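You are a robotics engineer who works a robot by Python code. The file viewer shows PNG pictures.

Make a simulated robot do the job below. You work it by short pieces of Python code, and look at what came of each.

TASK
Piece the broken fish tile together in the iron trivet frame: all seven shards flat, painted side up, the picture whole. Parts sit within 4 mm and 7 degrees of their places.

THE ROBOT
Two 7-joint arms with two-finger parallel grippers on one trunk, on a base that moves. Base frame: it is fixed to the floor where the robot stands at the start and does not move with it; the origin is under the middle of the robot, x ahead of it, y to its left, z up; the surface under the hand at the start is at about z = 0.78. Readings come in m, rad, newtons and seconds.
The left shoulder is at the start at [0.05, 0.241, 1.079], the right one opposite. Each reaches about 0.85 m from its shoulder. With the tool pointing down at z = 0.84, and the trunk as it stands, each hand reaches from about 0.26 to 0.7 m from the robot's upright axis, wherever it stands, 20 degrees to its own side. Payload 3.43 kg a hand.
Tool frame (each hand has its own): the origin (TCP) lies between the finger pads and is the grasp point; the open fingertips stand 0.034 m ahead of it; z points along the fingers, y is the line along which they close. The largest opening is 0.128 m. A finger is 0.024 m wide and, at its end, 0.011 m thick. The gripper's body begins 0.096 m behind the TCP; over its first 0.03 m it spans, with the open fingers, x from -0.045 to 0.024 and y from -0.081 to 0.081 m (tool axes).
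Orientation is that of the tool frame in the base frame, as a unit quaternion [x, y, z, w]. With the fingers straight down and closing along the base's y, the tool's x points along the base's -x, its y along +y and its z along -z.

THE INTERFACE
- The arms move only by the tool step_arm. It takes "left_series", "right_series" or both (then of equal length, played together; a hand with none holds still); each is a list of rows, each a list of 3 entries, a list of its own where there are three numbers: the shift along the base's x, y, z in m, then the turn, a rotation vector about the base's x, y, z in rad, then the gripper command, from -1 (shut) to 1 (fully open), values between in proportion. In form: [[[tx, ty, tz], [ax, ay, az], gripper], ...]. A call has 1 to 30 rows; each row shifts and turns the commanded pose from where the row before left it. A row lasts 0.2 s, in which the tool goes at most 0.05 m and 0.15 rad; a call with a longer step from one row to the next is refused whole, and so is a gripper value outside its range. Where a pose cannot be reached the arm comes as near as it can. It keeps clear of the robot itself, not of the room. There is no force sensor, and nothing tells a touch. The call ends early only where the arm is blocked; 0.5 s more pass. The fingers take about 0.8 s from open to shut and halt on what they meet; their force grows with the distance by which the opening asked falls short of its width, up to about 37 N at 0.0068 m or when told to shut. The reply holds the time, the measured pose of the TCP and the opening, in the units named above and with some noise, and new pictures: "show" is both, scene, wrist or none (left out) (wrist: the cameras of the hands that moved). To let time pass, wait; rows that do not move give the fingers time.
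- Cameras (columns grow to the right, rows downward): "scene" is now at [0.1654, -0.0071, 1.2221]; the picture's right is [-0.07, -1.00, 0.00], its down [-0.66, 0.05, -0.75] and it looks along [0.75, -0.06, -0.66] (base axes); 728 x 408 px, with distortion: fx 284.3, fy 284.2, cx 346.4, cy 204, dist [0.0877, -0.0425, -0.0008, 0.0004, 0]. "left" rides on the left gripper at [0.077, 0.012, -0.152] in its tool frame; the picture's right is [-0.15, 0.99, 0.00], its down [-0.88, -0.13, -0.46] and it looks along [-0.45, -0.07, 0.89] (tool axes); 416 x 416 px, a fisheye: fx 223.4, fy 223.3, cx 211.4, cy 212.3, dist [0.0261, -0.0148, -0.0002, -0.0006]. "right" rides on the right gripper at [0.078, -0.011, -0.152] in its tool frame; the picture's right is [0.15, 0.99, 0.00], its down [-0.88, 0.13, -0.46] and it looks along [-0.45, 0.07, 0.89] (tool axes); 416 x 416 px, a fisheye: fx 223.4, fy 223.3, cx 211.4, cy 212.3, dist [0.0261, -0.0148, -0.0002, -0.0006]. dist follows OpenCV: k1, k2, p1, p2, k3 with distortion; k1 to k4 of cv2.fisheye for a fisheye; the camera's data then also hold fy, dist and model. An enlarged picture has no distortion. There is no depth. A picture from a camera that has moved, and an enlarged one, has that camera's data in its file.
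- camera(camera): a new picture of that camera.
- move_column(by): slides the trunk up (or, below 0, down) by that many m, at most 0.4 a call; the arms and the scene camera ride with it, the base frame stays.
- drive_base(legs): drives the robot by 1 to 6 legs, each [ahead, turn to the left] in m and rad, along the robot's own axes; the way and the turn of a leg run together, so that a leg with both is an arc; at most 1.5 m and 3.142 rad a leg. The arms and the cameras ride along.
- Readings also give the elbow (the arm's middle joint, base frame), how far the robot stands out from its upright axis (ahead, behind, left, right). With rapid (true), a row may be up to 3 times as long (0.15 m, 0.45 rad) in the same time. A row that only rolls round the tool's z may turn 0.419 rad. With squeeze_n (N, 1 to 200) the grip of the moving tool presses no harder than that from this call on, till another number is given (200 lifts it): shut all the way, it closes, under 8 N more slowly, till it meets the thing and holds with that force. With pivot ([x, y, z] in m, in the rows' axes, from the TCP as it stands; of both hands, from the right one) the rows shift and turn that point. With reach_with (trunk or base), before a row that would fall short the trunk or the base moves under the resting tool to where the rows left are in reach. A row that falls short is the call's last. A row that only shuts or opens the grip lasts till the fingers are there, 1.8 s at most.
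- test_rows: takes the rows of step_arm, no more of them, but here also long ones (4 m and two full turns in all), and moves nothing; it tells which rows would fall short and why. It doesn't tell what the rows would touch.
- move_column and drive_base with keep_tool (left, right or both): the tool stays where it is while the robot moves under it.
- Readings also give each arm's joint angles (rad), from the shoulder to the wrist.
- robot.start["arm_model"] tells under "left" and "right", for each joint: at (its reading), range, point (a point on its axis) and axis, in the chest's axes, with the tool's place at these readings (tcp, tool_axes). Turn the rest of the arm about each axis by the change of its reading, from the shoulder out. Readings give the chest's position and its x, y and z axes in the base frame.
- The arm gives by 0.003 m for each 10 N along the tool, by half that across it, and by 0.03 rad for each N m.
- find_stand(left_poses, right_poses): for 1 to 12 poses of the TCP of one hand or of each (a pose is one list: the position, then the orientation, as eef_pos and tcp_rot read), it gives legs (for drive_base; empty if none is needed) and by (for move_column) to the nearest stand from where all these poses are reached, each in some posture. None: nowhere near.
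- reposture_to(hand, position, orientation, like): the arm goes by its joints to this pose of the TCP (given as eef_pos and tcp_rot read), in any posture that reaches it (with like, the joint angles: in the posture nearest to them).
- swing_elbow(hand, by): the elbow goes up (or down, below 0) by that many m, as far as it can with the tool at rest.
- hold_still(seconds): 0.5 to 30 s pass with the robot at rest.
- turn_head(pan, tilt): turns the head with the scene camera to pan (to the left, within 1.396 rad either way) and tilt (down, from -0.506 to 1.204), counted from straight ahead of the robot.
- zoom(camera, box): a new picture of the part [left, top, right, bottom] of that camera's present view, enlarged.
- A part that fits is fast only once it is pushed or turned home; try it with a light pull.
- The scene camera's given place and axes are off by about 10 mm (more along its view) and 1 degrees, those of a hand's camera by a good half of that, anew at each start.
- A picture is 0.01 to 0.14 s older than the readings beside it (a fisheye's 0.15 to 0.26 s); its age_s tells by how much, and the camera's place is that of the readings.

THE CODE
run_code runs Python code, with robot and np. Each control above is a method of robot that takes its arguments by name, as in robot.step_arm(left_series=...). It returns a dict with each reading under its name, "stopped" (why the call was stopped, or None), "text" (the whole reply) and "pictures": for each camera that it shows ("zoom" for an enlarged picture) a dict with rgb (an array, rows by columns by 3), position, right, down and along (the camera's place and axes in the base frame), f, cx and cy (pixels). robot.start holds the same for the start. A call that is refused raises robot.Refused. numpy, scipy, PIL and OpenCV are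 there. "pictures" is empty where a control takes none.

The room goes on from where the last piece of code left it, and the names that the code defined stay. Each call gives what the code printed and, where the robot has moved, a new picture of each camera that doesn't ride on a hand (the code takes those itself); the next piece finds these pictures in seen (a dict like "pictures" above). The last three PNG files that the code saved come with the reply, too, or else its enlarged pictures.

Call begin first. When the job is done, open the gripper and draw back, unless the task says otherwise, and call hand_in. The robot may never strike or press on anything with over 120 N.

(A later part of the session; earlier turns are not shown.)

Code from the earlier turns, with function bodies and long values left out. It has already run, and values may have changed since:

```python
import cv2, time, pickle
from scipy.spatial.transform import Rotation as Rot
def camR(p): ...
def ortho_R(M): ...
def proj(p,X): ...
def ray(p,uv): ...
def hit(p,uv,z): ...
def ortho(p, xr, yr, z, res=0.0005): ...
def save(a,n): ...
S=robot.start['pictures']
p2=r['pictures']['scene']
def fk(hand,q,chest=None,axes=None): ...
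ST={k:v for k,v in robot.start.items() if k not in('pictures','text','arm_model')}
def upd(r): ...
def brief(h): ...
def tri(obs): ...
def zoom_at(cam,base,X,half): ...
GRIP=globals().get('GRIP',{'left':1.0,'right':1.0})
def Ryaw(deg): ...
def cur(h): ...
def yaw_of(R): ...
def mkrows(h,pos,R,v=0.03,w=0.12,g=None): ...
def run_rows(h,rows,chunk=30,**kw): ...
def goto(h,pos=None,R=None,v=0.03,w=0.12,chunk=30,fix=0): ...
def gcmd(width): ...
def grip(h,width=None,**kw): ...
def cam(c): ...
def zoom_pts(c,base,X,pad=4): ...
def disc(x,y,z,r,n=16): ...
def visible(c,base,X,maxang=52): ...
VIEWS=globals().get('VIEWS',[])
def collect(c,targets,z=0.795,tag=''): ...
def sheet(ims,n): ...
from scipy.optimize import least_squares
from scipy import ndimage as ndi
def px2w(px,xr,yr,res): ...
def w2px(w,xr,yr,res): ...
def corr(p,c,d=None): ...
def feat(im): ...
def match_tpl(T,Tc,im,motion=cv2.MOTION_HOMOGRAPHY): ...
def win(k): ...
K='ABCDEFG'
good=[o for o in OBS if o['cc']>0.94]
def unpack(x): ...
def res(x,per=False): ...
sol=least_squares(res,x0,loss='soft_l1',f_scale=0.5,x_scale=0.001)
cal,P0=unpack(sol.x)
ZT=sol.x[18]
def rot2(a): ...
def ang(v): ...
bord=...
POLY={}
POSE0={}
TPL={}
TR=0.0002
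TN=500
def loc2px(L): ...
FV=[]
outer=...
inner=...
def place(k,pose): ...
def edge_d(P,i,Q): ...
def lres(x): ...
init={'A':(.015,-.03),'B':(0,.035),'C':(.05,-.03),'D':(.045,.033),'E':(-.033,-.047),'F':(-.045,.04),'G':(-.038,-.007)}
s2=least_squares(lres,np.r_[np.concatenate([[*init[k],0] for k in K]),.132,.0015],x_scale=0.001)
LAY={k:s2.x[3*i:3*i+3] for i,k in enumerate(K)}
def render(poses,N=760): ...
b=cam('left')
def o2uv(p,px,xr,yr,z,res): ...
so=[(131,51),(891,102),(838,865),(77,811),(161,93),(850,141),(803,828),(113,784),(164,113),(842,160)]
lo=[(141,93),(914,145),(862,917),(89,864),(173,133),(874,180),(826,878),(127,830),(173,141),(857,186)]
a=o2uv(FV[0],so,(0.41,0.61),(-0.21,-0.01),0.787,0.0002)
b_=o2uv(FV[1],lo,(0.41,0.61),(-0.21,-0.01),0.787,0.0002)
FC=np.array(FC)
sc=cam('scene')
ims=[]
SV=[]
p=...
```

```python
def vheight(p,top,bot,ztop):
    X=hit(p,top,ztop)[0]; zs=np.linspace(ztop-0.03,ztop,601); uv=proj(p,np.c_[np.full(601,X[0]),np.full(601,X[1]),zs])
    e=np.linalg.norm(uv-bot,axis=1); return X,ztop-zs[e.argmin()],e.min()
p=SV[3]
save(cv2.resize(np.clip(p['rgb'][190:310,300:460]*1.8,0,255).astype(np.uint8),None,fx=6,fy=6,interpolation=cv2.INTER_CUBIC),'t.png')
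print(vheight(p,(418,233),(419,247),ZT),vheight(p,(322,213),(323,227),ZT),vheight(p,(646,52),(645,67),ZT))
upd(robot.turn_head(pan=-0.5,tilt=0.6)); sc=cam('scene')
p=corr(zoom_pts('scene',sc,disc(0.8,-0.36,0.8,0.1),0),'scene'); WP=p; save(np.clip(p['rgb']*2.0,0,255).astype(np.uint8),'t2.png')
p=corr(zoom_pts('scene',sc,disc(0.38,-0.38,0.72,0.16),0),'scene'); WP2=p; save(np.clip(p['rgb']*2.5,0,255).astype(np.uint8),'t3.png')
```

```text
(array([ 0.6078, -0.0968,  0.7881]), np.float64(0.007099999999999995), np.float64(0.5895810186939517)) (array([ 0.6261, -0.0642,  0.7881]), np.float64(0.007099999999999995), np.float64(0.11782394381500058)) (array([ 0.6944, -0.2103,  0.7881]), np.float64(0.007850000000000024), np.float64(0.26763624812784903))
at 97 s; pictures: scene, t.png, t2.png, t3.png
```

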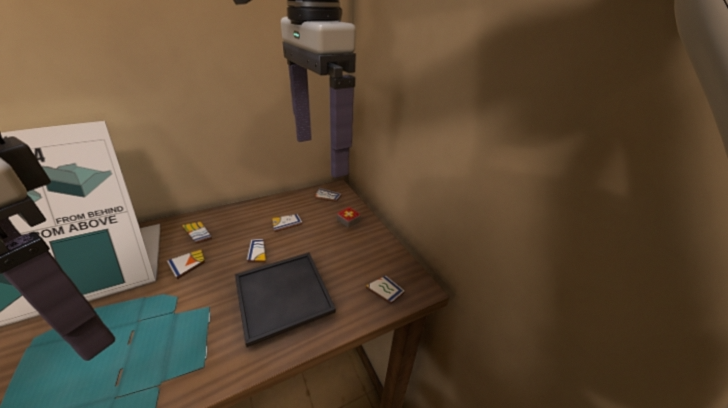

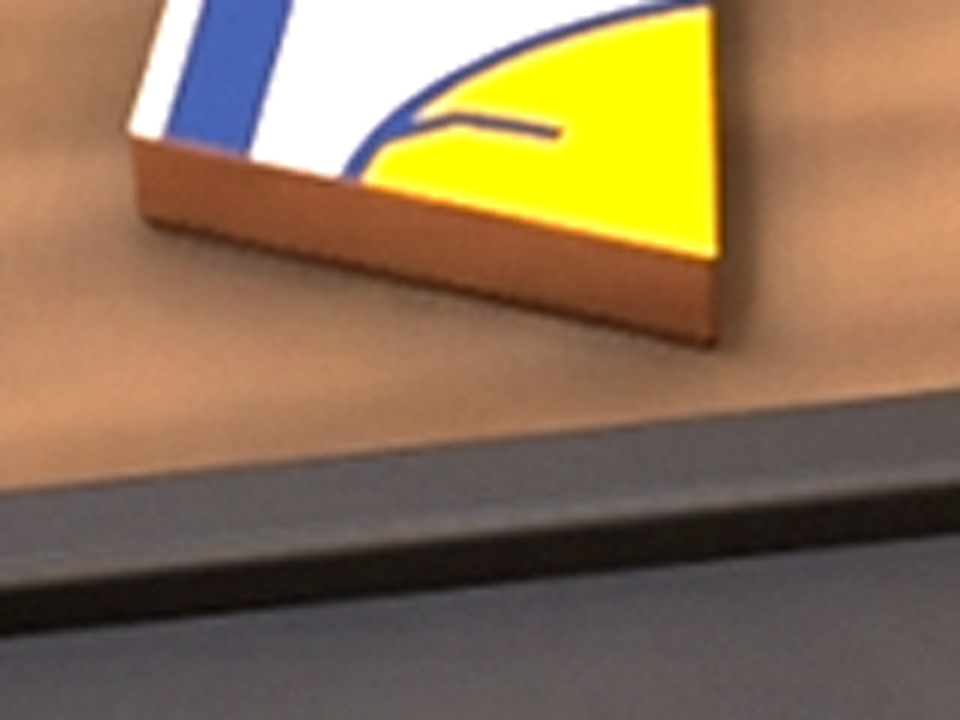

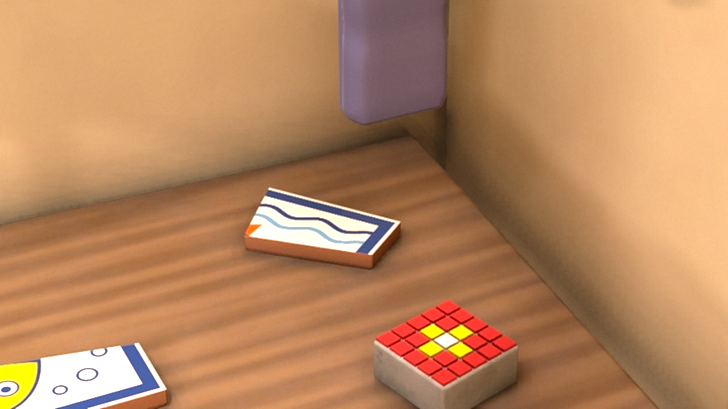

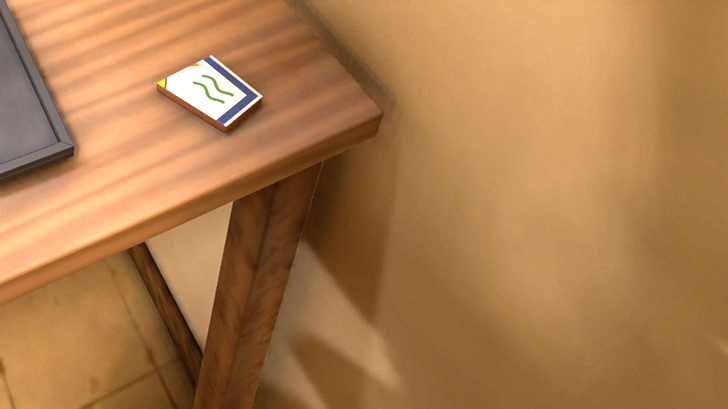

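```python
print('table far corner',hit(WP,[(412,137),(0,224),(660,408)],0.78))
print('table near corner',hit(WP2,[(383,112),(0,285)],0.78))
print('baseboard floor',hit(WP2,[(127,250),(195,390)],0.0))
d=ray(WP,[(445,160),(448,20)]); print(WP['position'],np.degrees(np.arctan2(d[:,1],d[:,0])))
print('red block',hit(WP,[(374,340),(452,299),(518,342),(444,384)],0.80), vheight(WP,(374,340),(375,376),0.80))
b=cam('right'); save(cv2.resize(np.clip(b['rgb']*1.8,0,255).astype(np.uint8),None,fx=2,fy=2),'t.png')
v=[v for v in VIEWS if v['k']=='base' and v['tag']=='r3'][0]; save(cv2.resize(np.clip(v['p']['rgb']*1.8,0,255).astype(np.uint8),None,fx=2,fy=2),'t2.png')
bl=cam('left'); save(cv2.resize(np.clip(bl['rgb']*1.8,0,255).astype(np.uint8),None,fx=2,fy=2),'t3.png')
```

```text
table far corner [[ 0.8467 -0.4037  0.78  ]
 [ 0.8603 -0.1872  0.78  ]
 [ 0.5996 -0.3926  0.78  ]]
table near corner [[ 0.368  -0.3794  0.78  ]
 [ 0.3799 -0.1024  0.78  ]]
baseboard floor [[ 0.7252 -0.4089  0.    ]
 [ 0.5085 -0.3954  0.    ]]
[ 0.157  -0.041   1.2291] [-29.0339 -29.0167]
red block [[ 0.6719 -0.2949  0.8   ]
 [ 0.6834 -0.3384  0.8   ]
 [ 0.6435 -0.3484  0.8   ]
 [ 0.6324 -0.3071  0.8   ]] (array([ 0.6719, -0.2949,  0.8   ]), np.float64(0.01915), np.float64(0.8897934108298731))
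at 97 s; pictures: t.png, t2.png, t3.png
```

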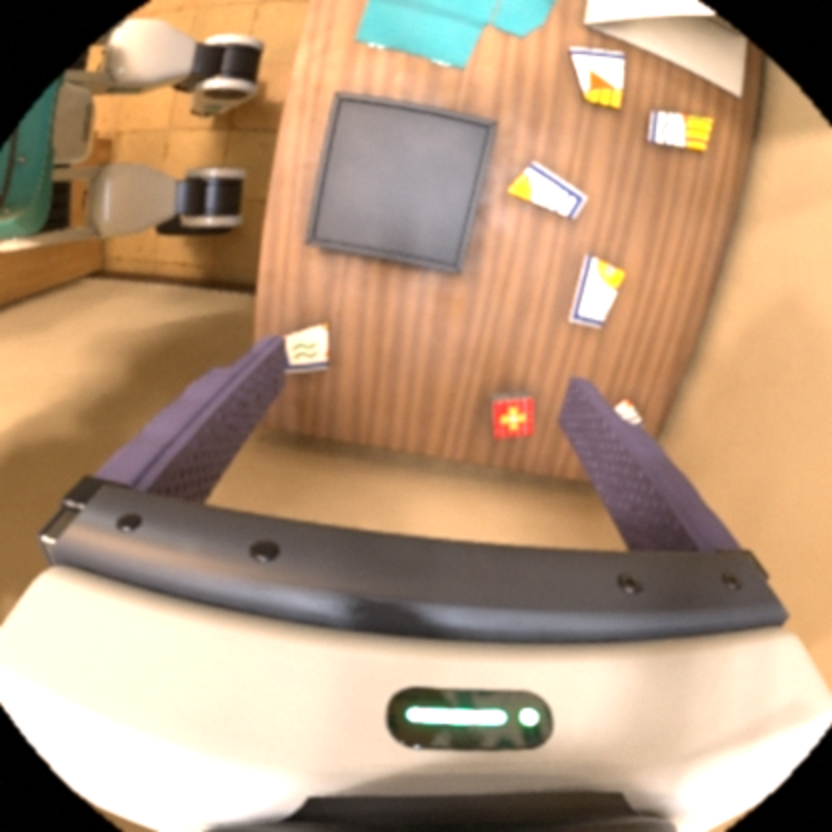

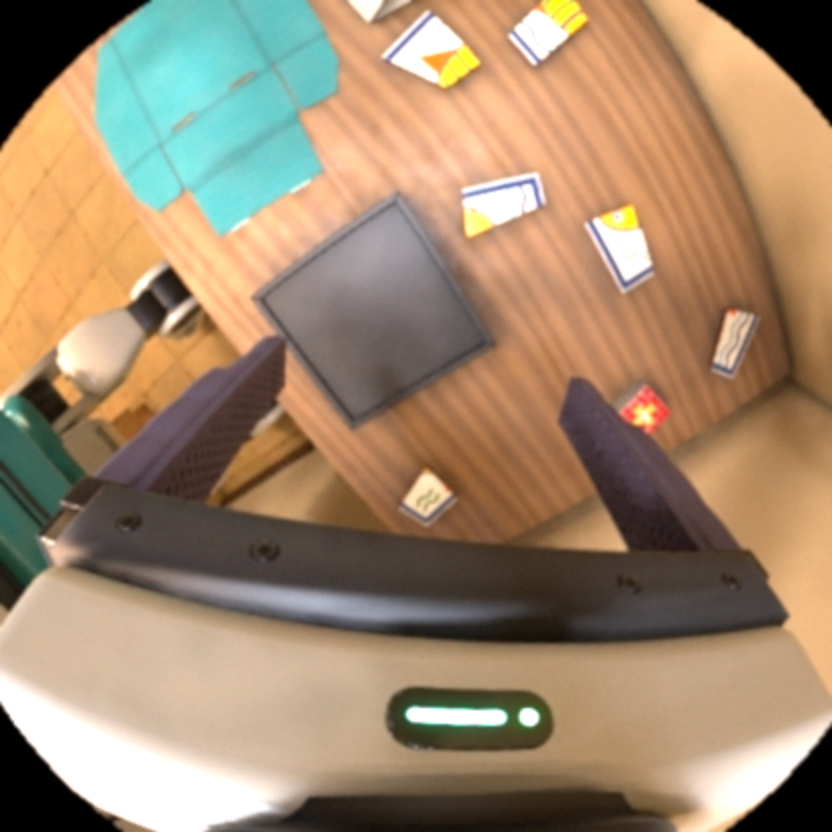

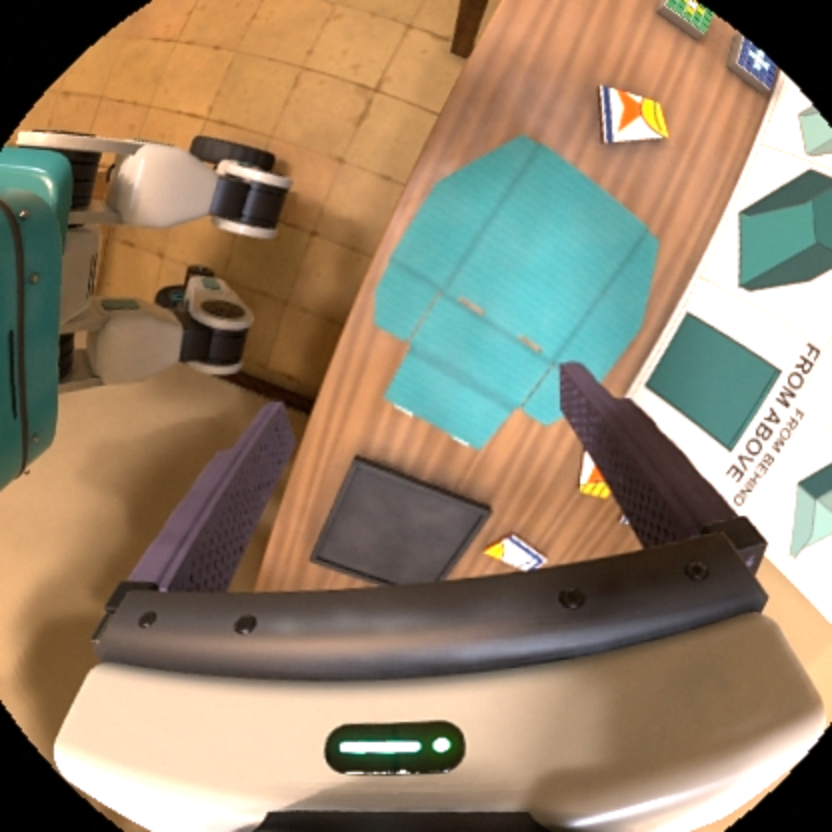

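```python
def tool2w(h,L):
    p,R=cur(h); return np.asarray(L)@R.T+p
upd(robot.hold_still(seconds=0.5)); b=cam('left'); ims=[]
for s in (-1,1):
    L=np.array([[0.012,s*0.064,0.034],[-0.012,s*0.064,0.034],[0.012,s*0.075,0.034],[0.012,s*0.064,0.024],[-0.012,s*0.064,0.024]])
    p=corr(zoom_pts('left',corr(b,'left'),tool2w('left',L),0),'left'); im=np.clip(p['rgb']*1.8,0,255).astype(np.uint8); im=cv2.resize(im,None,fx=2,fy=2,interpolation=cv2.INTER_CUBIC)
    for q in proj(p,tool2w('left',L)): cv2.circle(im,tuple(np.round(q*2+0.5).astype(int)),3,(0,255,0),-1)
    ims.append(im)
save(np.hstack(ims),'t.png')
q0=np.array(ST['right_joint angles']); ch=np.array(ST['chest position'])
for q1 in ([2.85,0.0,-2.457,0.4,-0.623,1.0,-1.159],[2.9,0.0,-2.0,0.9,-0.623,0.6,-1.159]):
    print(q1)
    for t in np.linspace(0,1,6):
        tcp,R,pts=fk('right',q0+(np.array(q1)-q0)*t,ch); print(' tcp',tcp.round(3),'z',R[:,2].round(2),'elb',pts[3].round(3),'wr',pts[5].round(3))
```

```text
[2.85, 0.0, -2.457, 0.4, -0.623, 1.0, -1.159]
 tcp [ 0.546 -0.203  1.066] z [ 0. -0. -1.] elb [ 0.265 -0.312  1.292] wr [ 0.545 -0.203  1.302]
 tcp [ 0.593 -0.187  1.153] z [ 0.3   0.04 -0.95] elb [ 0.247 -0.295  1.313] wr [ 0.524 -0.197  1.378]
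 tcp [ 0.621 -0.172  1.257] z [ 0.56  0.08 -0.82] elb [ 0.227 -0.279  1.332] wr [ 0.488 -0.19   1.451]
 tcp [ 0.624 -0.157  1.372] z [ 0.78  0.11 -0.62] elb [ 0.204 -0.262  1.348] wr [ 0.439 -0.183  1.518]
 tcp [ 0.598 -0.143  1.492] z [ 0.93  0.13 -0.35] elb [ 0.179 -0.245  1.362] wr [ 0.379 -0.175  1.575]
 tcp [ 0.541 -0.131  1.609] z [ 0.99  0.15 -0.05] elb [ 0.154 -0.229  1.372] wr [ 0.308 -0.166  1.622]
[2.9, 0.0, -2.0, 0.9, -0.623, 0.6, -1.159]
 tcp [ 0.546 -0.203  1.066] z [ 0. -0. -1.] elb [ 0.265 -0.312  1.292] wr [ 0.545 -0.203  1.302]
 tcp [ 0.582 -0.134  1.148] z [ 0.31  0.12 -0.94] elb [ 0.244 -0.294  1.316] wr [ 0.509 -0.163  1.37 ]
 tcp [ 0.593 -0.06   1.246] z [ 0.56  0.27 -0.78] elb [ 0.22  -0.276  1.337] wr [ 0.461 -0.124  1.431]
 tcp [0.572 0.014 1.351] z [ 0.71  0.43 -0.55] elb [ 0.192 -0.258  1.355] wr [ 0.404 -0.087  1.482]
 tcp [0.519 0.085 1.455] z [ 0.76  0.58 -0.29] elb [ 0.163 -0.241  1.369] wr [ 0.34  -0.053  1.523]
 tcp [0.436 0.147 1.549] z [ 0.7   0.71 -0.02] elb [ 0.132 -0.223  1.378] wr [ 0.27  -0.021  1.553]
at 98 s; pictures: scene, t.png
```

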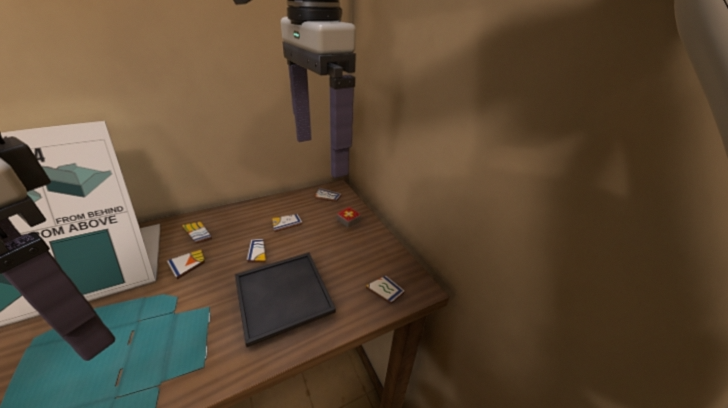

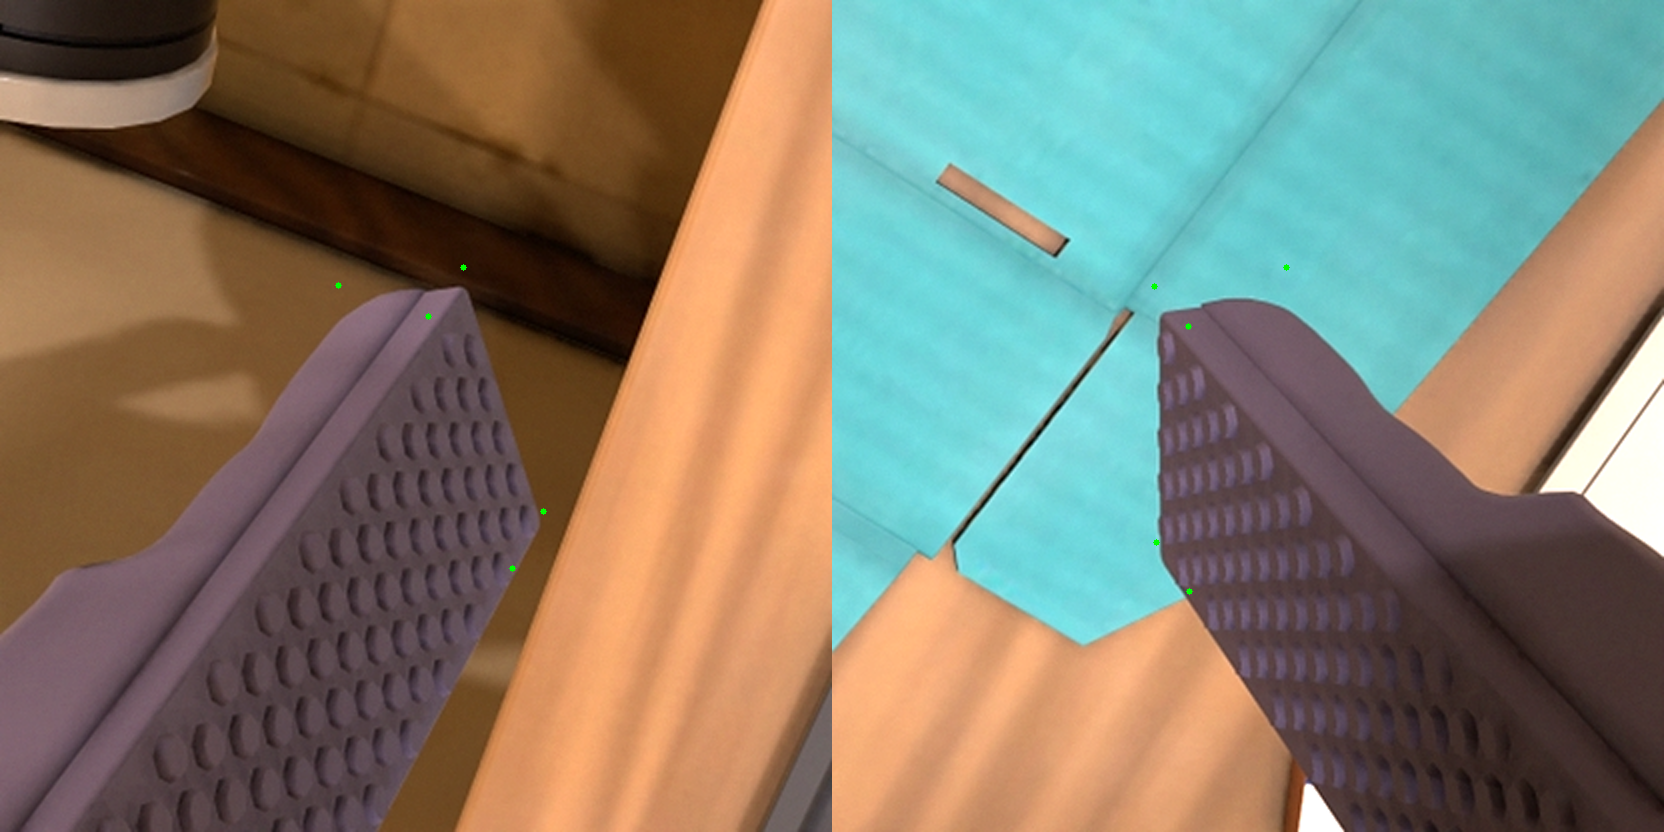

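```python
r=upd(robot.turn_head(pan=-0.3,tilt=-0.5)); save(r['pictures']['scene']['rgb'],'t.png')
q1=[2.85,0.0,-2.3,0.6,-0.623,0.7,-1.159]
tcp,R,pts=fk('right',q1,ch); print(tcp,R[:,2],pts)
r=upd(robot.turn_head(pan=-0.1,tilt=0.1))
```

```text
[ 0.5397 -0.0195  1.6091] [0.9161 0.3937 0.0755] [[ 0.0496 -0.1769  1.0795]
 [ 0.0496 -0.2413  1.0795]
 [ 0.0764 -0.2413  1.1686]
 [ 0.1515 -0.2265  1.3726]
 [ 0.2015 -0.1983  1.4521]
 [ 0.3235 -0.1124  1.5913]
 [ 0.3739 -0.0908  1.5954]]
at 101 s; pictures: scene, t.png
```

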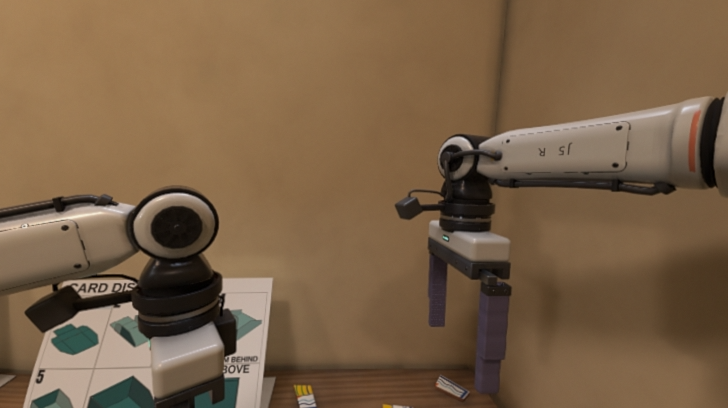

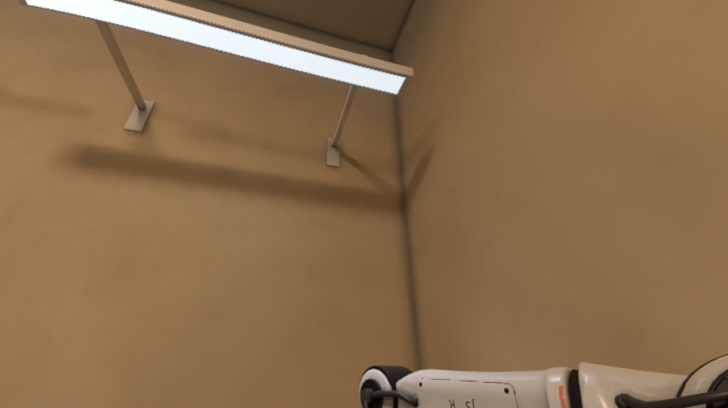

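```python
r=upd(robot.turn_head(pan=-0.3,tilt=-0.5)); pu=corr(r['pictures']['scene'],'scene')
d=ray(pu,[(132,130),(333,165),(145,108),(335,148)]); t=(0.88-pu['position'][0])/d[:,0]; print('brackets',pu['position']+d*t[:,None])
d=ray(pu,[(398,94),(406,76)]); t=(-0.33-pu['position'][1])/d[:,1]; print('lamp end if y=-.33',pu['position']+d*t[:,None])
upd(robot.turn_head(pan=-0.1,tilt=0.1))
q1=[2.85,0.0,-2.3,0.9,-0.623,0.9,-1.159]
tcp,R,pts=fk('right',q1,ch); print(tcp,R[:,2],pts[3],pts[5])
q0=np.array(ST['right_joint angles'])
for t in (0.25,0.5,1.0):
    q=q0+(np.array(q1)-q0)*t; tcp,R,pts=fk('right',q,np.array(ST['chest position']))
    upd(robot.reposture_to(hand='right',position=tcp.tolist(),orientation=Rot.from_matrix(ortho_R(R)).as_quat().tolist(),like=q.tolist())); brief('right')
    if ST['stands out'][3]>0.39: break
```

```text
brackets [[ 0.88    0.3434  1.8609]
 [ 0.88   -0.1965  1.8821]
 [ 0.88    0.3381  1.9416]
 [ 0.88   -0.2006  1.9523]]
lamp end if y=-.33 [[ 0.6698 -0.33    2.0208]
 [ 0.62   -0.33    2.0358]]
[0.554  0.023  1.4352] [ 0.8572  0.3536 -0.3743] [ 0.1515 -0.2265  1.3726] [ 0.3517 -0.0604  1.5236]
right pos [0.5817, -0.1528, 1.1467] yaw -86.3 z [ 0.302  0.063 -0.951] w 0.1283 q [2.485, 0.234, -2.347, 1.03, -0.696, 1.414, -1.126] elb [0.2476, -0.3, 1.3128] out [0.665, 0.28, 0.44, 0.373] base [0.0005, 0.0035, -0.002] chest [-0.0004, -0.0005, 1.0793]
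right pos [0.5984, -0.0959, 1.2374] yaw -81.4 z [ 0.553  0.146 -0.82 ] w 0.1283 q [2.594, 0.162, -2.304, 0.981, -0.705, 1.257, -1.127] elb [0.2223, -0.2743, 1.3349] out [0.68, 0.28, 0.44, 0.351] base [0.0005, 0.0035, -0.002] chest [-0.0005, -0.0001, 1.0796]
right pos [0.5546, 0.0241, 1.4354] yaw -68.7 z [ 0.857  0.352 -0.376] w 0.1283 q [2.824, 0.012, -2.234, 0.883, -0.702, 0.932, -1.129] elb [0.1607, -0.2287, 1.3692] out [0.615, 0.28, 0.44, 0.304] base [0.0005, 0.0035, -0.002] chest [-0.0002, -0.0003, 1.079]
at 107 s; pictures: scene
```

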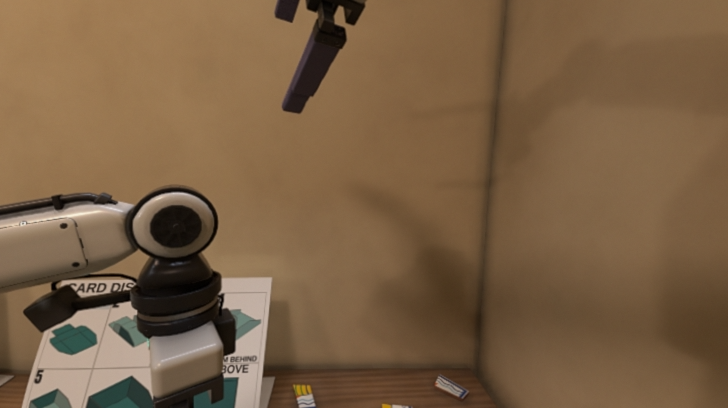

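```python
goto('left',(0.40,0.08,1.0),-90); brief('left')
upd(robot.hold_still(seconds=0.5)); LB0=corr(cam('left'),'left'); save(cv2.resize(np.clip(LB0['rgb']*1.5,0,255).astype(np.uint8),None,fx=2,fy=2),'t.png')
r=upd(robot.turn_head(pan=0,tilt=0.72)); SC0=corr(r['pictures']['scene'],'scene'); save(SC0['rgb'],'t2.png')
r=upd(robot.drive_base(legs=[[0.12,0]])); print(r['text']); SC1=corr(r['pictures']['scene'],'scene')
upd(robot.hold_still(seconds=0.5)); LB1=corr(cam('left'),'left'); save(cv2.resize(np.clip(LB1['rgb']*1.5,0,255).astype(np.uint8),None,fx=2,fy=2),'t3.png')
```

```text
left pos [0.4009, 0.078, 0.9999] yaw -90.0 z [ 0.004  0.001 -1.   ] w 0.1279 q [1.92, 0.466, -1.482, 1.777, 1.925, -1.742, -0.216] elb [0.3148, 0.3619, 1.1773] out [0.615, 0.28, 0.42, 0.305] base [0.0005, 0.0035, -0.002] chest [-0.0004, -0.0002, 1.079]
t: 111.8
left_eef_pos: [0.5183, 0.0803, 0.9999]
left_tcp_rot: [0.705, 0.709, 0.002, 0.001]
left_gripper_width: 0.1279
left_joint angles: [1.92, 0.466, -1.482, 1.775, 1.925, -1.742, -0.215]
left_elbow: [0.4313, 0.3618, 1.1787]
right_eef_pos: [0.672, 0.0252, 1.4348]
right_tcp_rot: [0.477, 0.678, 0.473, 0.299]
right_gripper_width: 0.1283
right_joint angles: [2.827, 0.019, -2.234, 0.895, -0.705, 0.922, -1.126]
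right_elbow: [0.2759, -0.2301, 1.3711]
trunk travel left (down, up): [-0.25, 0.151]
robot x, y, heading: [0.121, -0.0016, 0.002]
stands out: [0.615, 0.28, 0.42, 0.306]
chest position: [0.1176, 0.0012, 1.0791]
chest axes: [[1.0, 0.001, -0.0003], [-0.001, 1.0, 0.0], [0.0003, 0.0, 1.0]]
head pan, tilt: [0.002, 0.723]
at 112 s; pictures: scene, t.png, t2.png, t3.png
```

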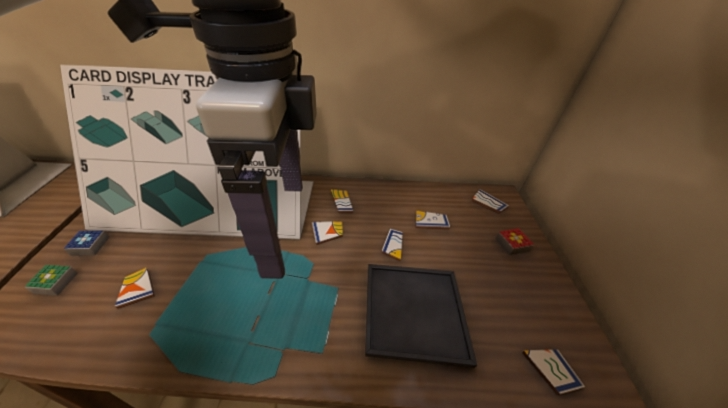

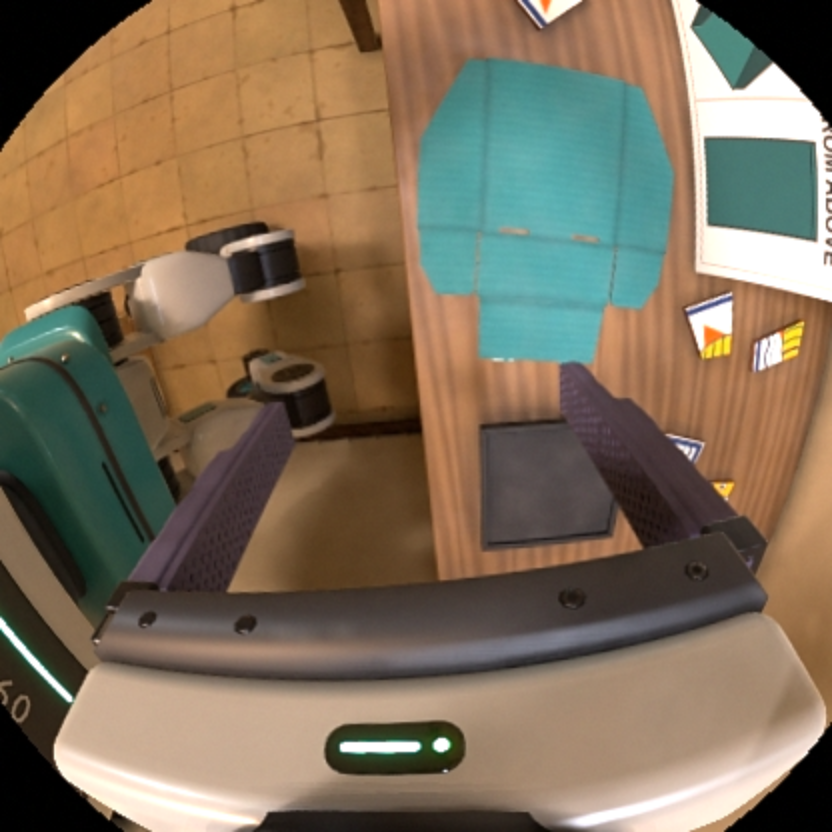

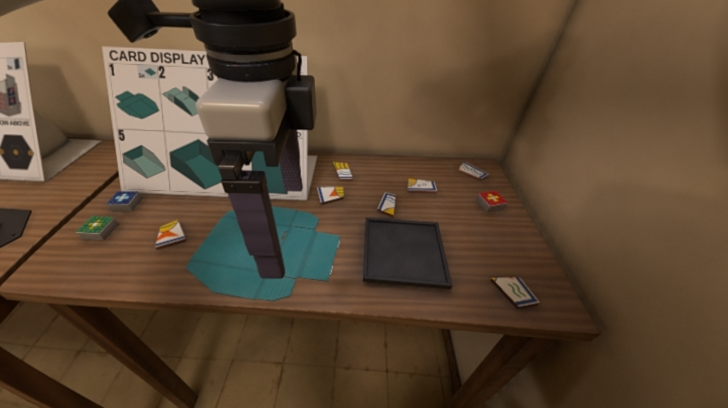

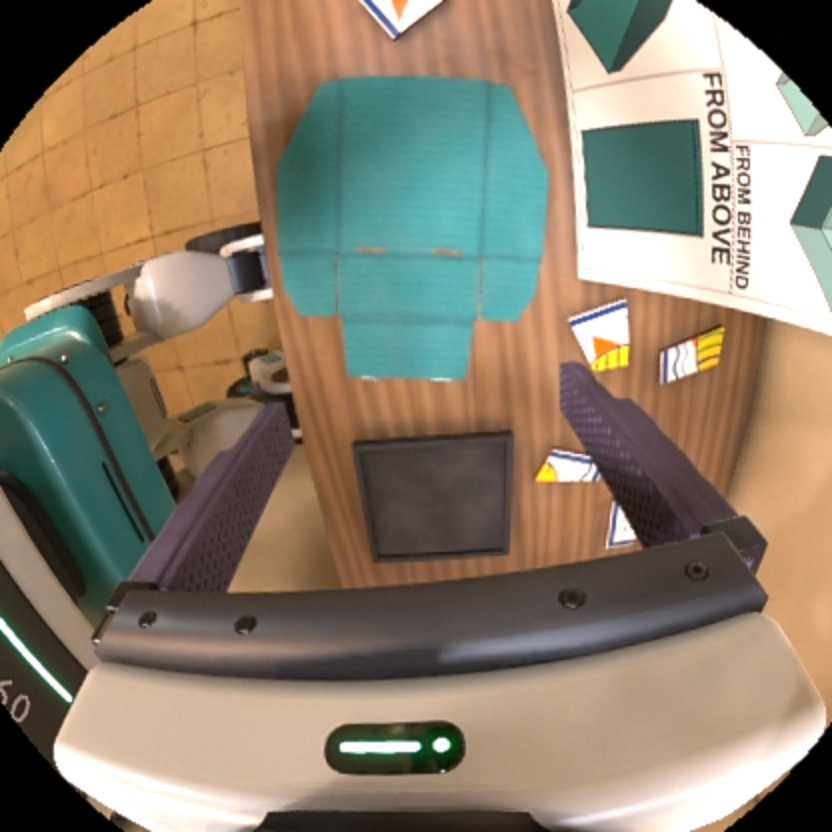

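```python
print('chest bolt',tri([(LB0,(103/2,408/2)),(corr(bl,'left'),(33/2,279/2))]))
print('card TL',tri([(SC0,(103,46)),(SC1,(61,65)),(corr(p2,'scene'),(553,72))][:2]))
print('card TR',tri([(corr(S['scene'],'scene'),(280,58)),(corr(p2,'scene'),(693,110))]))
print('card BR',hit(corr(S['scene'],'scene'),[(287,204),(296,158),(88,203)],0.78))
lib6=r'''
def tpl_samples(k,step,erode=0.0006):
    m=np.zeros((TN,TN),np.uint8); cv2.fillPoly(m,[np.round(loc2px(POLY[k])).astype(np.int32)],1)
    d=ndi.distance_transform_edt(m)*TR
    vv,uu=np.mgrid[0:TN:step,0:TN:step]; ok=d[vv,uu]>erode; vv=vv[ok];uu=uu[ok]
    return np.c_[(uu-TN/2)*TR,(TN/2-vv)*TR,np.zeros(len(uu))],vv,uu
def pose_pts(L,x):
    R=Rot.from_rotvec([x[4],x[5],0]).as_matrix()@Rot.from_euler('z',x[2]).as_matrix()
    return L@R.T+[x[0],x[1],x[3]]
def samp(im,uv): return cv2.remap(im,uv[:,0].astype(np.float32)[:,None],uv[:,1].astype(np.float32)[:,None],cv2.INTER_LINEAR,borderMode=cv2.BORDER_REPLICATE)[:,0]
def samp2(im,uv): return np.stack([ndi.map_coordinates(im[...,c],[uv[:,1],uv[:,0]],order=1,mode='nearest') for c in range(3)],1)
def coarse(k,p,x,rng=0.012,arng=12):
    res=0.0005; h=0.05+rng; xr=(x[0]-h,x[0]+h); yr=(x[1]-h,x[1]+h)
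    f=feat(ortho(p,xr,yr,x[3],res)); best=(-2,None)
    for da in np.arange(-arng,arng+.1,3):
        th=x[2]+np.radians(da); q=w2px(POLY[k]@rot2(th).T,(-.05,.05),(-.05,.05),res).astype(np.float32)
        H=cv2.getPerspectiveTransform(loc2px(POLY[k]).astype(np.float32),q)
        t=feat(cv2.warpPerspective(cv2.GaussianBlur(TPL[k],(0,0),1),H,(200,200))); m=np.zeros((200,200),np.float32); cv2.fillPoly(m,[np.round(q).astype(np.int32)],1)
        s=np.nan_to_num(cv2.matchTemplate(f,t,cv2.TM_CCOEFF_NORMED,mask=m),nan=0,posinf=0,neginf=0); _,mx,_,loc=cv2.minMaxLoc(s)
        if mx>best[0]: best=(mx,np.r_[px2w([[loc[0]+100,loc[1]+100]],xr,yr,res)[0],th,x[3:]])
    return best[1]
def fit_shard(k,ps,x0,free=(0,1,2),do_coarse=True,rng=0.012,arng=12,vis=None):
    if isinstance(ps,dict): ps=[ps]
    x=np.r_[x0,np.zeros(6-len(x0))].astype(float); free=list(free)
    if do_coarse: x=coarse(k,ps[0],x,rng,arng)
    sc=np.array([1e-3,1e-3,.03,1e-3,.03,.03])
    for sig,step,er in((0.0009,6,0.0016),(0.00025,4,0.0007)):
        L,vv,uu=tpl_samples(k,step,er)
        Tt=cv2.GaussianBlur(TPL[k].astype(np.float32),(0,0),sig/TR)[vv,uu]; D=[]
        for ip,p in enumerate(ps):
            X=pose_pts(L,x); uv=proj(p,X); H,W=p['rgb'].shape[:2]
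            ok=(uv[:,0]>2)&(uv[:,1]>2)&(uv[:,0]<W-3)&(uv[:,1]<H-3)
            if vis is not None: ok&=vis(p,X)
            mpp=np.linalg.norm(x[[0,1,3]]-p['position'])/p['f']
            im=cv2.GaussianBlur(p['rgb'].astype(np.float32),(0,0),max(0.5,sig/mpp))
            D.append([p,im,ok,np.ones(ok.sum())])
        def rs(d,parts=False):
            y=x.copy(); y[free]+=d*sc[free]; X=pose_pts(L,y); o=[]
            for p,im,ok,w in D:
                v=samp2(im,proj(p,X[ok])); e=[]; l=L[ok]*30
                for c in range(3):
                    t=Tt[ok][:,c]/100; A=np.c_[t,t*l[:,0],t*l[:,1],np.ones(len(t)),l[:,0],l[:,1]]
                    co=np.linalg.lstsq(A*w[:,None],v[:,c]*w,rcond=None)[0]; e.append((v[:,c]-A@co)/(v[:,c].std()+1e-6))
                o.append(np.array(e).T)
            if parts: return o
            return np.concatenate([(e*Dd[3][:,None]).ravel() for e,Dd in zip(o,D)])
        for it in range(3):
            d=np.zeros(len(free))
            for gn in range(3):
                r0=rs(d); J=np.array([(rs(d+0.03*np.eye(len(d))[i])-r0)/0.03 for i in range(len(d))]).T
                st=np.linalg.lstsq(J,-r0,rcond=None)[0]; d+=np.clip(st,-1.5,1.5)
                if np.abs(st).max()<0.01: break
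            E=rs(d,True); x[free]+=d*sc[free]
            for e,Dd in zip(E,D):
                n=np.linalg.norm(e,axis=1); Dd[3]=1/np.sqrt(1+(n/max(0.4,2*np.median(n)))**4)
    return x,[round(float(np.sqrt((e**2).mean())),2) for e in E]
def poly3(k,x): return pose_pts(np.c_[POLY[k],np.zeros(4)],np.r_[x,np.zeros(6-len(x))])
def draw(p,polys,gain=1.0,s=1):
    im=np.clip(p['rgb']*float(gain),0,255).astype(np.uint8)
    if s!=1: im=cv2.resize(im,None,fx=s,fy=s,interpolation=cv2.INTER_CUBIC)
    im=np.ascontiguousarray(im)
    for X in polys: cv2.polylines(im,[np.round(((proj(p,X)+.5)*s-.5)*16).astype(np.int32)],True,(0,255,0),1,cv2.LINE_AA,4)
    return im
def look(c,X,pad=2):
    b=corr(cam(c),c); return corr(zoom_pts(c,b,X,pad),c)
def fmt(x): return 'x %.4f y %.4f th %.2f z %.4f tilt %.1f %.1f'%(x[0],x[1],np.degrees(x[2]),x[3],np.degrees(x[4]),np.degrees(x[5]))
'''
open('lib6.py','w').write(lib6); exec(lib6)
goto('left',(0.5,0.15,1.1),-90)
POSE={}
upd(robot.turn_head(pan=-0.1,tilt=0.85))
for k in K:
    x0=np.r_[POSE0[k],ZT]; p=look('scene',poly3(k,x0),5); t=time.time()
    POSE[k],q=fit_shard(k,p,x0); print(k,fmt(POSE[k]),q,((POSE[k][:3]-POSE0[k])*1000).round(1),round(time.time()-t,1))
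save(draw(p,[poly3(k,POSE[k])]),'t.png')
```

```text
chest bolt (array([0.1484, 0.0814, 0.886 ]), [np.float64(0.0001), np.float64(0.0001)])
card TL (array([0.8061, 0.499 , 1.0487]), [np.float64(0.0005), np.float64(0.0005)])
card TR (array([0.8318, 0.0954, 1.0377]), [np.float64(0.0007), np.float64(0.0007)])
card BR [[0.6585 0.0985 0.78  ]
 [0.853  0.0914 0.78  ]
 [0.6801 0.5274 0.78  ]]
A x 0.7720 y 0.0165 th -86.57 z 0.7881 tilt 0.0 0.0 [0.05] [-0.9  0.3  2.1] 0.9
B x 0.6774 y 0.0421 th 14.45 z 0.7881 tilt 0.0 0.0 [0.04] [-0.5  0.3  1.7] 0.9
C x 0.6486 y -0.0887 th 69.50 z 0.7881 tilt 0.0 0.0 [0.04] [-0.2  0.1  0.7] 0.8
D x 0.7153 y -0.1776 th 179.17 z 0.7881 tilt 0.0 0.0 [0.05] [-0.   0.1  1.6] 0.8
E x 0.7799 y -0.3202 th 37.82 z 0.7881 tilt 0.0 0.0 [0.08] [ 0.8 -0.3  1.6] 1.0
F x 0.4321 y -0.2820 th 103.14 z 0.7881 tilt 0.0 0.0 [0.1] [ 0.2 -0.4  1.1] 0.8
G x 0.5442 y 0.3509 th 26.06 z 0.7881 tilt 0.0 0.0 [0.05] [-0.4  0.2  0.7] 0.9
at 115 s; pictures: scene, t.png
```

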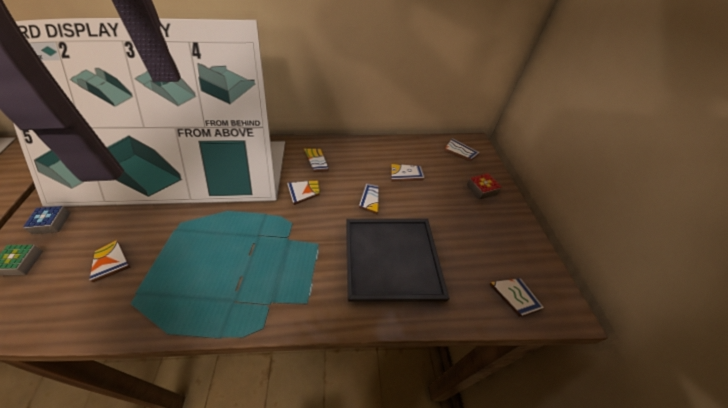

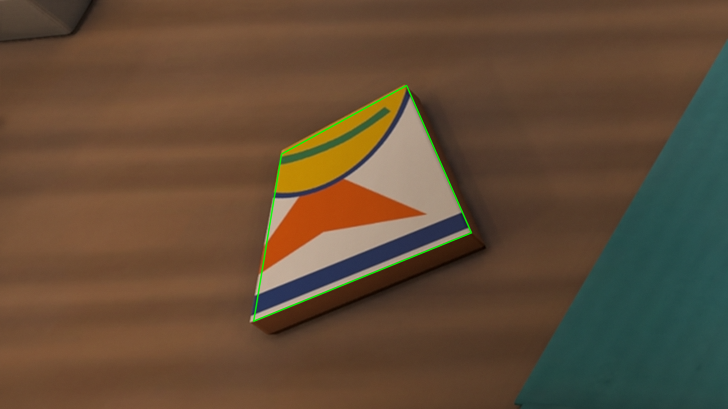

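```python
lib7=r'''
def centroid(P):
    x,y=P.T; c=x*np.roll(y,-1)-np.roll(x,-1)*y; return np.array([((x+np.roll(x,-1))*c).sum(),((y+np.roll(y,-1))*c).sum()])/(3*c.sum())
def grasp_def(k,i,shift=0.006,slide=0.0):
    P=POLY[k]; a,b=P[i],P[(i+1)%4]; t=(b-a)/np.linalg.norm(b-a); n=np.array([-t[1],t[0]])
    c,d=P[(i+2)%4],P[(i+3)%4]
    def w(s): u=(s-(c-a)@t)/((d-c)@t); return -((c+u*(d-c))-a)@n
    s=(centroid(P)-a)@t; sg=np.sign(w(s+.01)-w(s)); s=s-sg*shift+slide
    W=max(w(s-.012),w(s+.012))
    return dict(c=a+t*s-n*W/2,n=n,w=W,span=(s-.012,s+.012,np.linalg.norm(b-a),(c-a)@t,(d-a)@t))
def wrap(a): return (a+180)%360-180
def tcp_for(g,x):
    R=rot2(x[2]); n=R@g['n']; return x[:2]+R@g['c'], wrap(np.degrees(ang(n))-90)
def perr(h,pos,R):
    p0,Rc=cur(h); return np.array(pos)-p0, Rot.from_matrix(R@Rc.T).as_rotvec()
def settle(h,pos,R,n=5,tol=0.0004,atol=0.004,gain=0.8,verbose=False):
    if np.ndim(R)==0: R=Ryaw(R)
    for i in range(n+1):
        d,rv=perr(h,pos,R)
        if verbose: print('  err mm',(d*1000).round(2),'deg',np.degrees(rv).round(2))
        if i==n or (np.abs(d).max()<tol and np.abs(rv).max()<atol): break
        if not run_rows(h,[[(d*gain).tolist(),(rv*gain).tolist(),GRIP[h]]]): break
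    return d,rv
def yaw_to(h,pos,y_to,y_from=None,v=0.03,w=0.12):
    # turn by the unwrapped yaw difference
    y0=yaw_of(cur(h)[1])
    if y_from is not None: y0=y_from+wrap(y0-y_from)
    p0=cur(h)[0]; n=max(1,int(np.ceil(abs(y_to-y0)/120)))
    for i in range(1,n+1):
        if not goto(h,p0+(np.array(pos)-p0)*i/n,y0+(y_to-y0)*i/n,v,w): return False
    return True
def uyaw(h='left'):
    # unwrapped yaw of the left tool, from joint 7
    y=yaw_of(cur(h)[1]); e=np.degrees(ST['left_joint angles'][6])-70
    return e+wrap(y-e)
def mv(pos,y,**kw): return yaw_to('left',pos,y,uyaw(),**kw)
'''
open('lib7.py','w').write(lib7); exec(lib7)
fc=FC[:8,:2].mean(0); e=(FC[1]-FC[0]+FC[2]-FC[3])[:2]+rot2(-np.pi/2)@(FC[0]-FC[3]+FC[1]-FC[2])[:2]
FR=np.r_[fc,ang(e)]; print('frame',FR,np.degrees(FR[2]))
ZF=0.7955; TH=0.008
def target(k,off=(0,0),fr=None):
    fr=FR if fr is None else fr
    return np.r_[fr[:2]+rot2(fr[2])@(LAY[k][:2]+off),fr[2]+LAY[k][2],ZF+TH,0,0]
GE={'A':2,'B':3,'C':3,'D':2,'E':0,'F':1,'G':1}
GD={k:grasp_def(k,GE[k]) for k in K}
for k in K: print(k,'w %.4f'%GD[k]['w'],np.round(GD[k]['span'],3),'pick',tcp_for(GD[k],POSE[k]),'place',tcp_for(GD[k],target(k)))
c,y=tcp_for(GD['G'],POSE['G'])
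GRIP['left']=gcmd(0.085)
mv((0.5,0.3,0.98),y-180); mv((*c,0.86),y-180); brief('left')
settle('left',(*c,0.86),y-180,verbose=True)
```

```text
frame [ 0.5078 -0.1037 -1.6388] -93.89909197045765
A w 0.0712 [0.006 0.03  0.033 0.049 0.011] pick (array([0.7723, 0.0109]), np.float64(93.43424696127738)) place (array([ 0.4756, -0.1223]), np.float64(86.96714160866844))
B w 0.0597 [0.01  0.034 0.057 0.045 0.01 ] pick (array([0.6722, 0.0402]), np.float64(14.454674956676797)) place (array([ 0.5445, -0.102 ]), np.float64(-93.350666140241))
C w 0.0330 [ 0.021  0.045  0.062  0.061 -0.006] pick (array([ 0.6522, -0.0907]), np.float64(-20.476575544622364)) place (array([ 0.4663, -0.151 ]), np.float64(176.05410388375594))
D w 0.0420 [0.016 0.04  0.069 0.062 0.   ] pick (array([ 0.716 , -0.1821]), np.float64(89.15403234181053)) place (array([ 0.5427, -0.1516]), np.float64(175.79629125512412))
E w 0.0387 [0.03  0.054 0.071 0.071 0.01 ] pick (array([ 0.776 , -0.3222]), np.float64(-142.09275631296256)) place (array([ 0.4634, -0.0628]), np.float64(86.22146518705398))
F w 0.0436 [ 0.015  0.039  0.047  0.047 -0.008] pick (array([ 0.4271, -0.2827]), np.float64(-166.74510038984323)) place (array([ 0.5565, -0.0624]), np.float64(-3.612121747703412))
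G w 0.0584 [0.019 0.043 0.05  0.042 0.011] pick (array([0.5427, 0.3561]), np.float64(116.05682611240229)) place (array([ 0.5083, -0.0665]), np.float64(-4.229418060011909))
left pos [0.5431, 0.3581, 0.8603] yaw -63.9 z [ 0.002 -0.001 -1.   ] w 0.0848 q [1.878, 1.204, -1.892, 1.878, 1.663, -1.504, -0.463] elb [0.2926, 0.5256, 1.1128] out [0.615, 0.28, 0.59, 0.307] base [0.1215, -0.0016, 0.002] chest [0.1195, 0.0007, 1.0797]
  err mm [-0.39 -1.98 -0.3 ] deg [ 0.06  0.1  -0.03]
  err mm [-0.49  0.02 -0.7 ] deg [-0.04  0.16 -0.03]
  err mm [0.61 0.62 0.6 ] deg [-0.12 -0.19 -0.03]
  err mm [-1.29 -1.08 -1.5 ] deg [-0.12 -0.19 -0.03]
  err mm [1.11 2.12 0.6 ] deg [-0.04  0.16 -0.09]
  err mm [-0.39 -0.38  1.4 ] deg [ 0.12  0.19 -0.09]
at 121 s; pictures: scene
```

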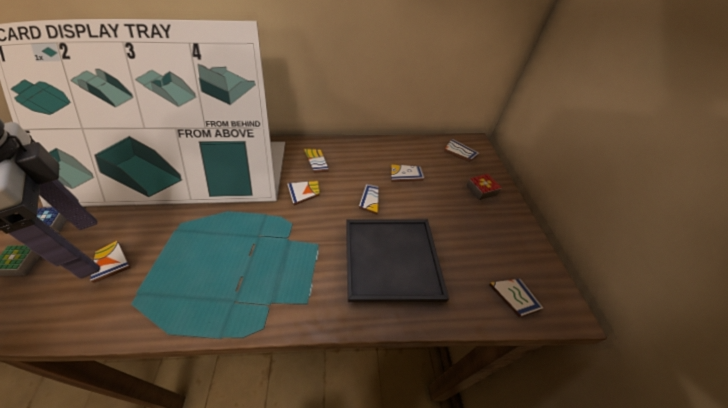

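```python
robot.hold_still(seconds=0.5); b=corr(cam('left'),'left'); X=poly3('G',POSE['G'])
ref=corr(zoom_pts('left',b,X,3),'left'); x0,q=fit_shard('G',ref,POSE['G']); print(fmt(x0),q)
save(draw(ref,[poly3('G',x0)],s=2),'t.png')
pr,Rr=cur('left'); cmd=np.zeros(3)
for d in [(0,0,0),(0,0,0),(0.0005,0,0),(0.0005,0,0),(0,0.001,0),(-0.001,0,0),(0,-0.001,0),(0.003,0,0),(-0.003,0,0),(0,0,0.001),(0,0,-0.001),(0,0,0)]:
    run_rows('left',[[list(d),[0,0,0],GRIP['left']]]); cmd+=d; upd(robot.hold_still(seconds=0.5))
    p=zoom_pts('left',b,poly3('G',POSE['G']),3)
    pp=dict(p); pp.update({k:ref[k] for k in('position','right','down','along')})
    x,q=fit_shard('G',pp,x0,free=(0,1,2,3),do_coarse=False); x2,q=fit_shard('G',corr(p,'left'),x0,do_coarse=False)
    print('cmd',cmd*1000,'read',((cur('left')[0]-pr)*1000).round(1),'rot',np.degrees(Rot.from_matrix(cur('left')[1]@Rr.T).as_rotvec()).round(2),'seen',(-(x-x0)[[0,1,3]]*1000).round(2),'est',((x2-POSE['G'])[:2]*1000).round(2),ST['left_joint angles'])
```

```text
x 0.5455 y 0.3521 th 26.16 z 0.7881 tilt 0.0 0.0 [0.48]
cmd [0. 0. 0.] read [0. 0. 0.] rot [0.16 0.04 0.  ] seen [-0.11  0.36  0.91] est [1.28 1.17] [1.873, 1.201, -1.888, 1.88, 1.66, -1.501, -0.457]
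cmd [0. 0. 0.] read [0. 0. 0.] rot [0.16 0.04 0.  ] seen [-0.11  0.31  0.85] est [1.24 1.13] [1.873, 1.201, -1.888, 1.88, 1.66, -1.501, -0.457]
cmd [0.5 0.  0. ] read [ 2.  -0.1  0.3] rot [ 0.26 -0.02  0.  ] seen [0.91 0.17 0.78] est [ 0.13 -0.01] [1.871, 1.197, -1.888, 1.876, 1.66, -1.501, -0.459]
cmd [1. 0. 0.] read [ 2.  -0.1  0.4] rot [ 0.26 -0.02  0.  ] seen [0.9  0.18 0.81] est [ 0.17 -0.04] [1.871, 1.197, -1.888, 1.876, 1.66, -1.501, -0.459]
cmd [1. 1. 0.] read [0.3 0.2 1.2] rot [ 0.26 -0.02  0.  ] seen [0.9  0.24 1.93] est [-0.68 -0.25] [1.873, 1.197, -1.887, 1.876, 1.662, -1.504, -0.459]
cmd [0. 1. 0.] read [0.9 1.8 2.4] rot [ 0.26 -0.02  0.  ] seen [-0.01  1.26  1.84] est [0.17 0.92] [1.873, 1.203, -1.887, 1.878, 1.662, -1.504, -0.461]
cmd [0. 0. 0.] read [-0.1 -0.2  1.1] rot [ 0.26 -0.02  0.  ] seen [-0.2  -0.11  2.04] est [-0.2   0.82] [1.873, 1.201, -1.887, 1.88, 1.662, -1.504, -0.456]
cmd [3. 0. 0.] read [ 3.9 -0.9  1. ] rot [ 0.1  -0.06  0.  ] seen [ 2.93 -0.53  1.88] est [0.31 0.34] [1.869, 1.192, -1.885, 1.868, 1.663, -1.503, -0.459]
cmd [0. 0. 0.] read [0.6 0.  1.2] rot [0. 0. 0.] seen [-0.24 -0.11  2.05] est [-0.16 -0.75] [1.871, 1.201, -1.883, 1.88, 1.662, -1.506, -0.456]
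cmd [0. 0. 1.] read [0.1 0.5 2.1] rot [ 0.1  -0.06  0.  ] seen [-0.17 -0.1   3.12] est [ 0.29 -0.21] [1.873, 1.201, -1.881, 1.88, 1.662, -1.508, -0.456]
cmd [0. 0. 0.] read [ 0.9 -0.4  0.8] rot [ 0.1  -0.06  0.  ] seen [-0.14 -0.15  1.65] est [ 0.19 -0.02] [1.869, 1.201, -1.883, 1.88, 1.66, -1.504, -0.456]
cmd [0. 0. 0.] read [ 0.9 -0.5  0.8] rot [ 0.1  -0.06  0.  ] seen [-0.1  -0.2   1.66] est [0.16 0.03] [1.869, 1.201, -1.883, 1.88, 1.66, -1.504, -0.456]
at 133 s; pictures: scene, t.png
```

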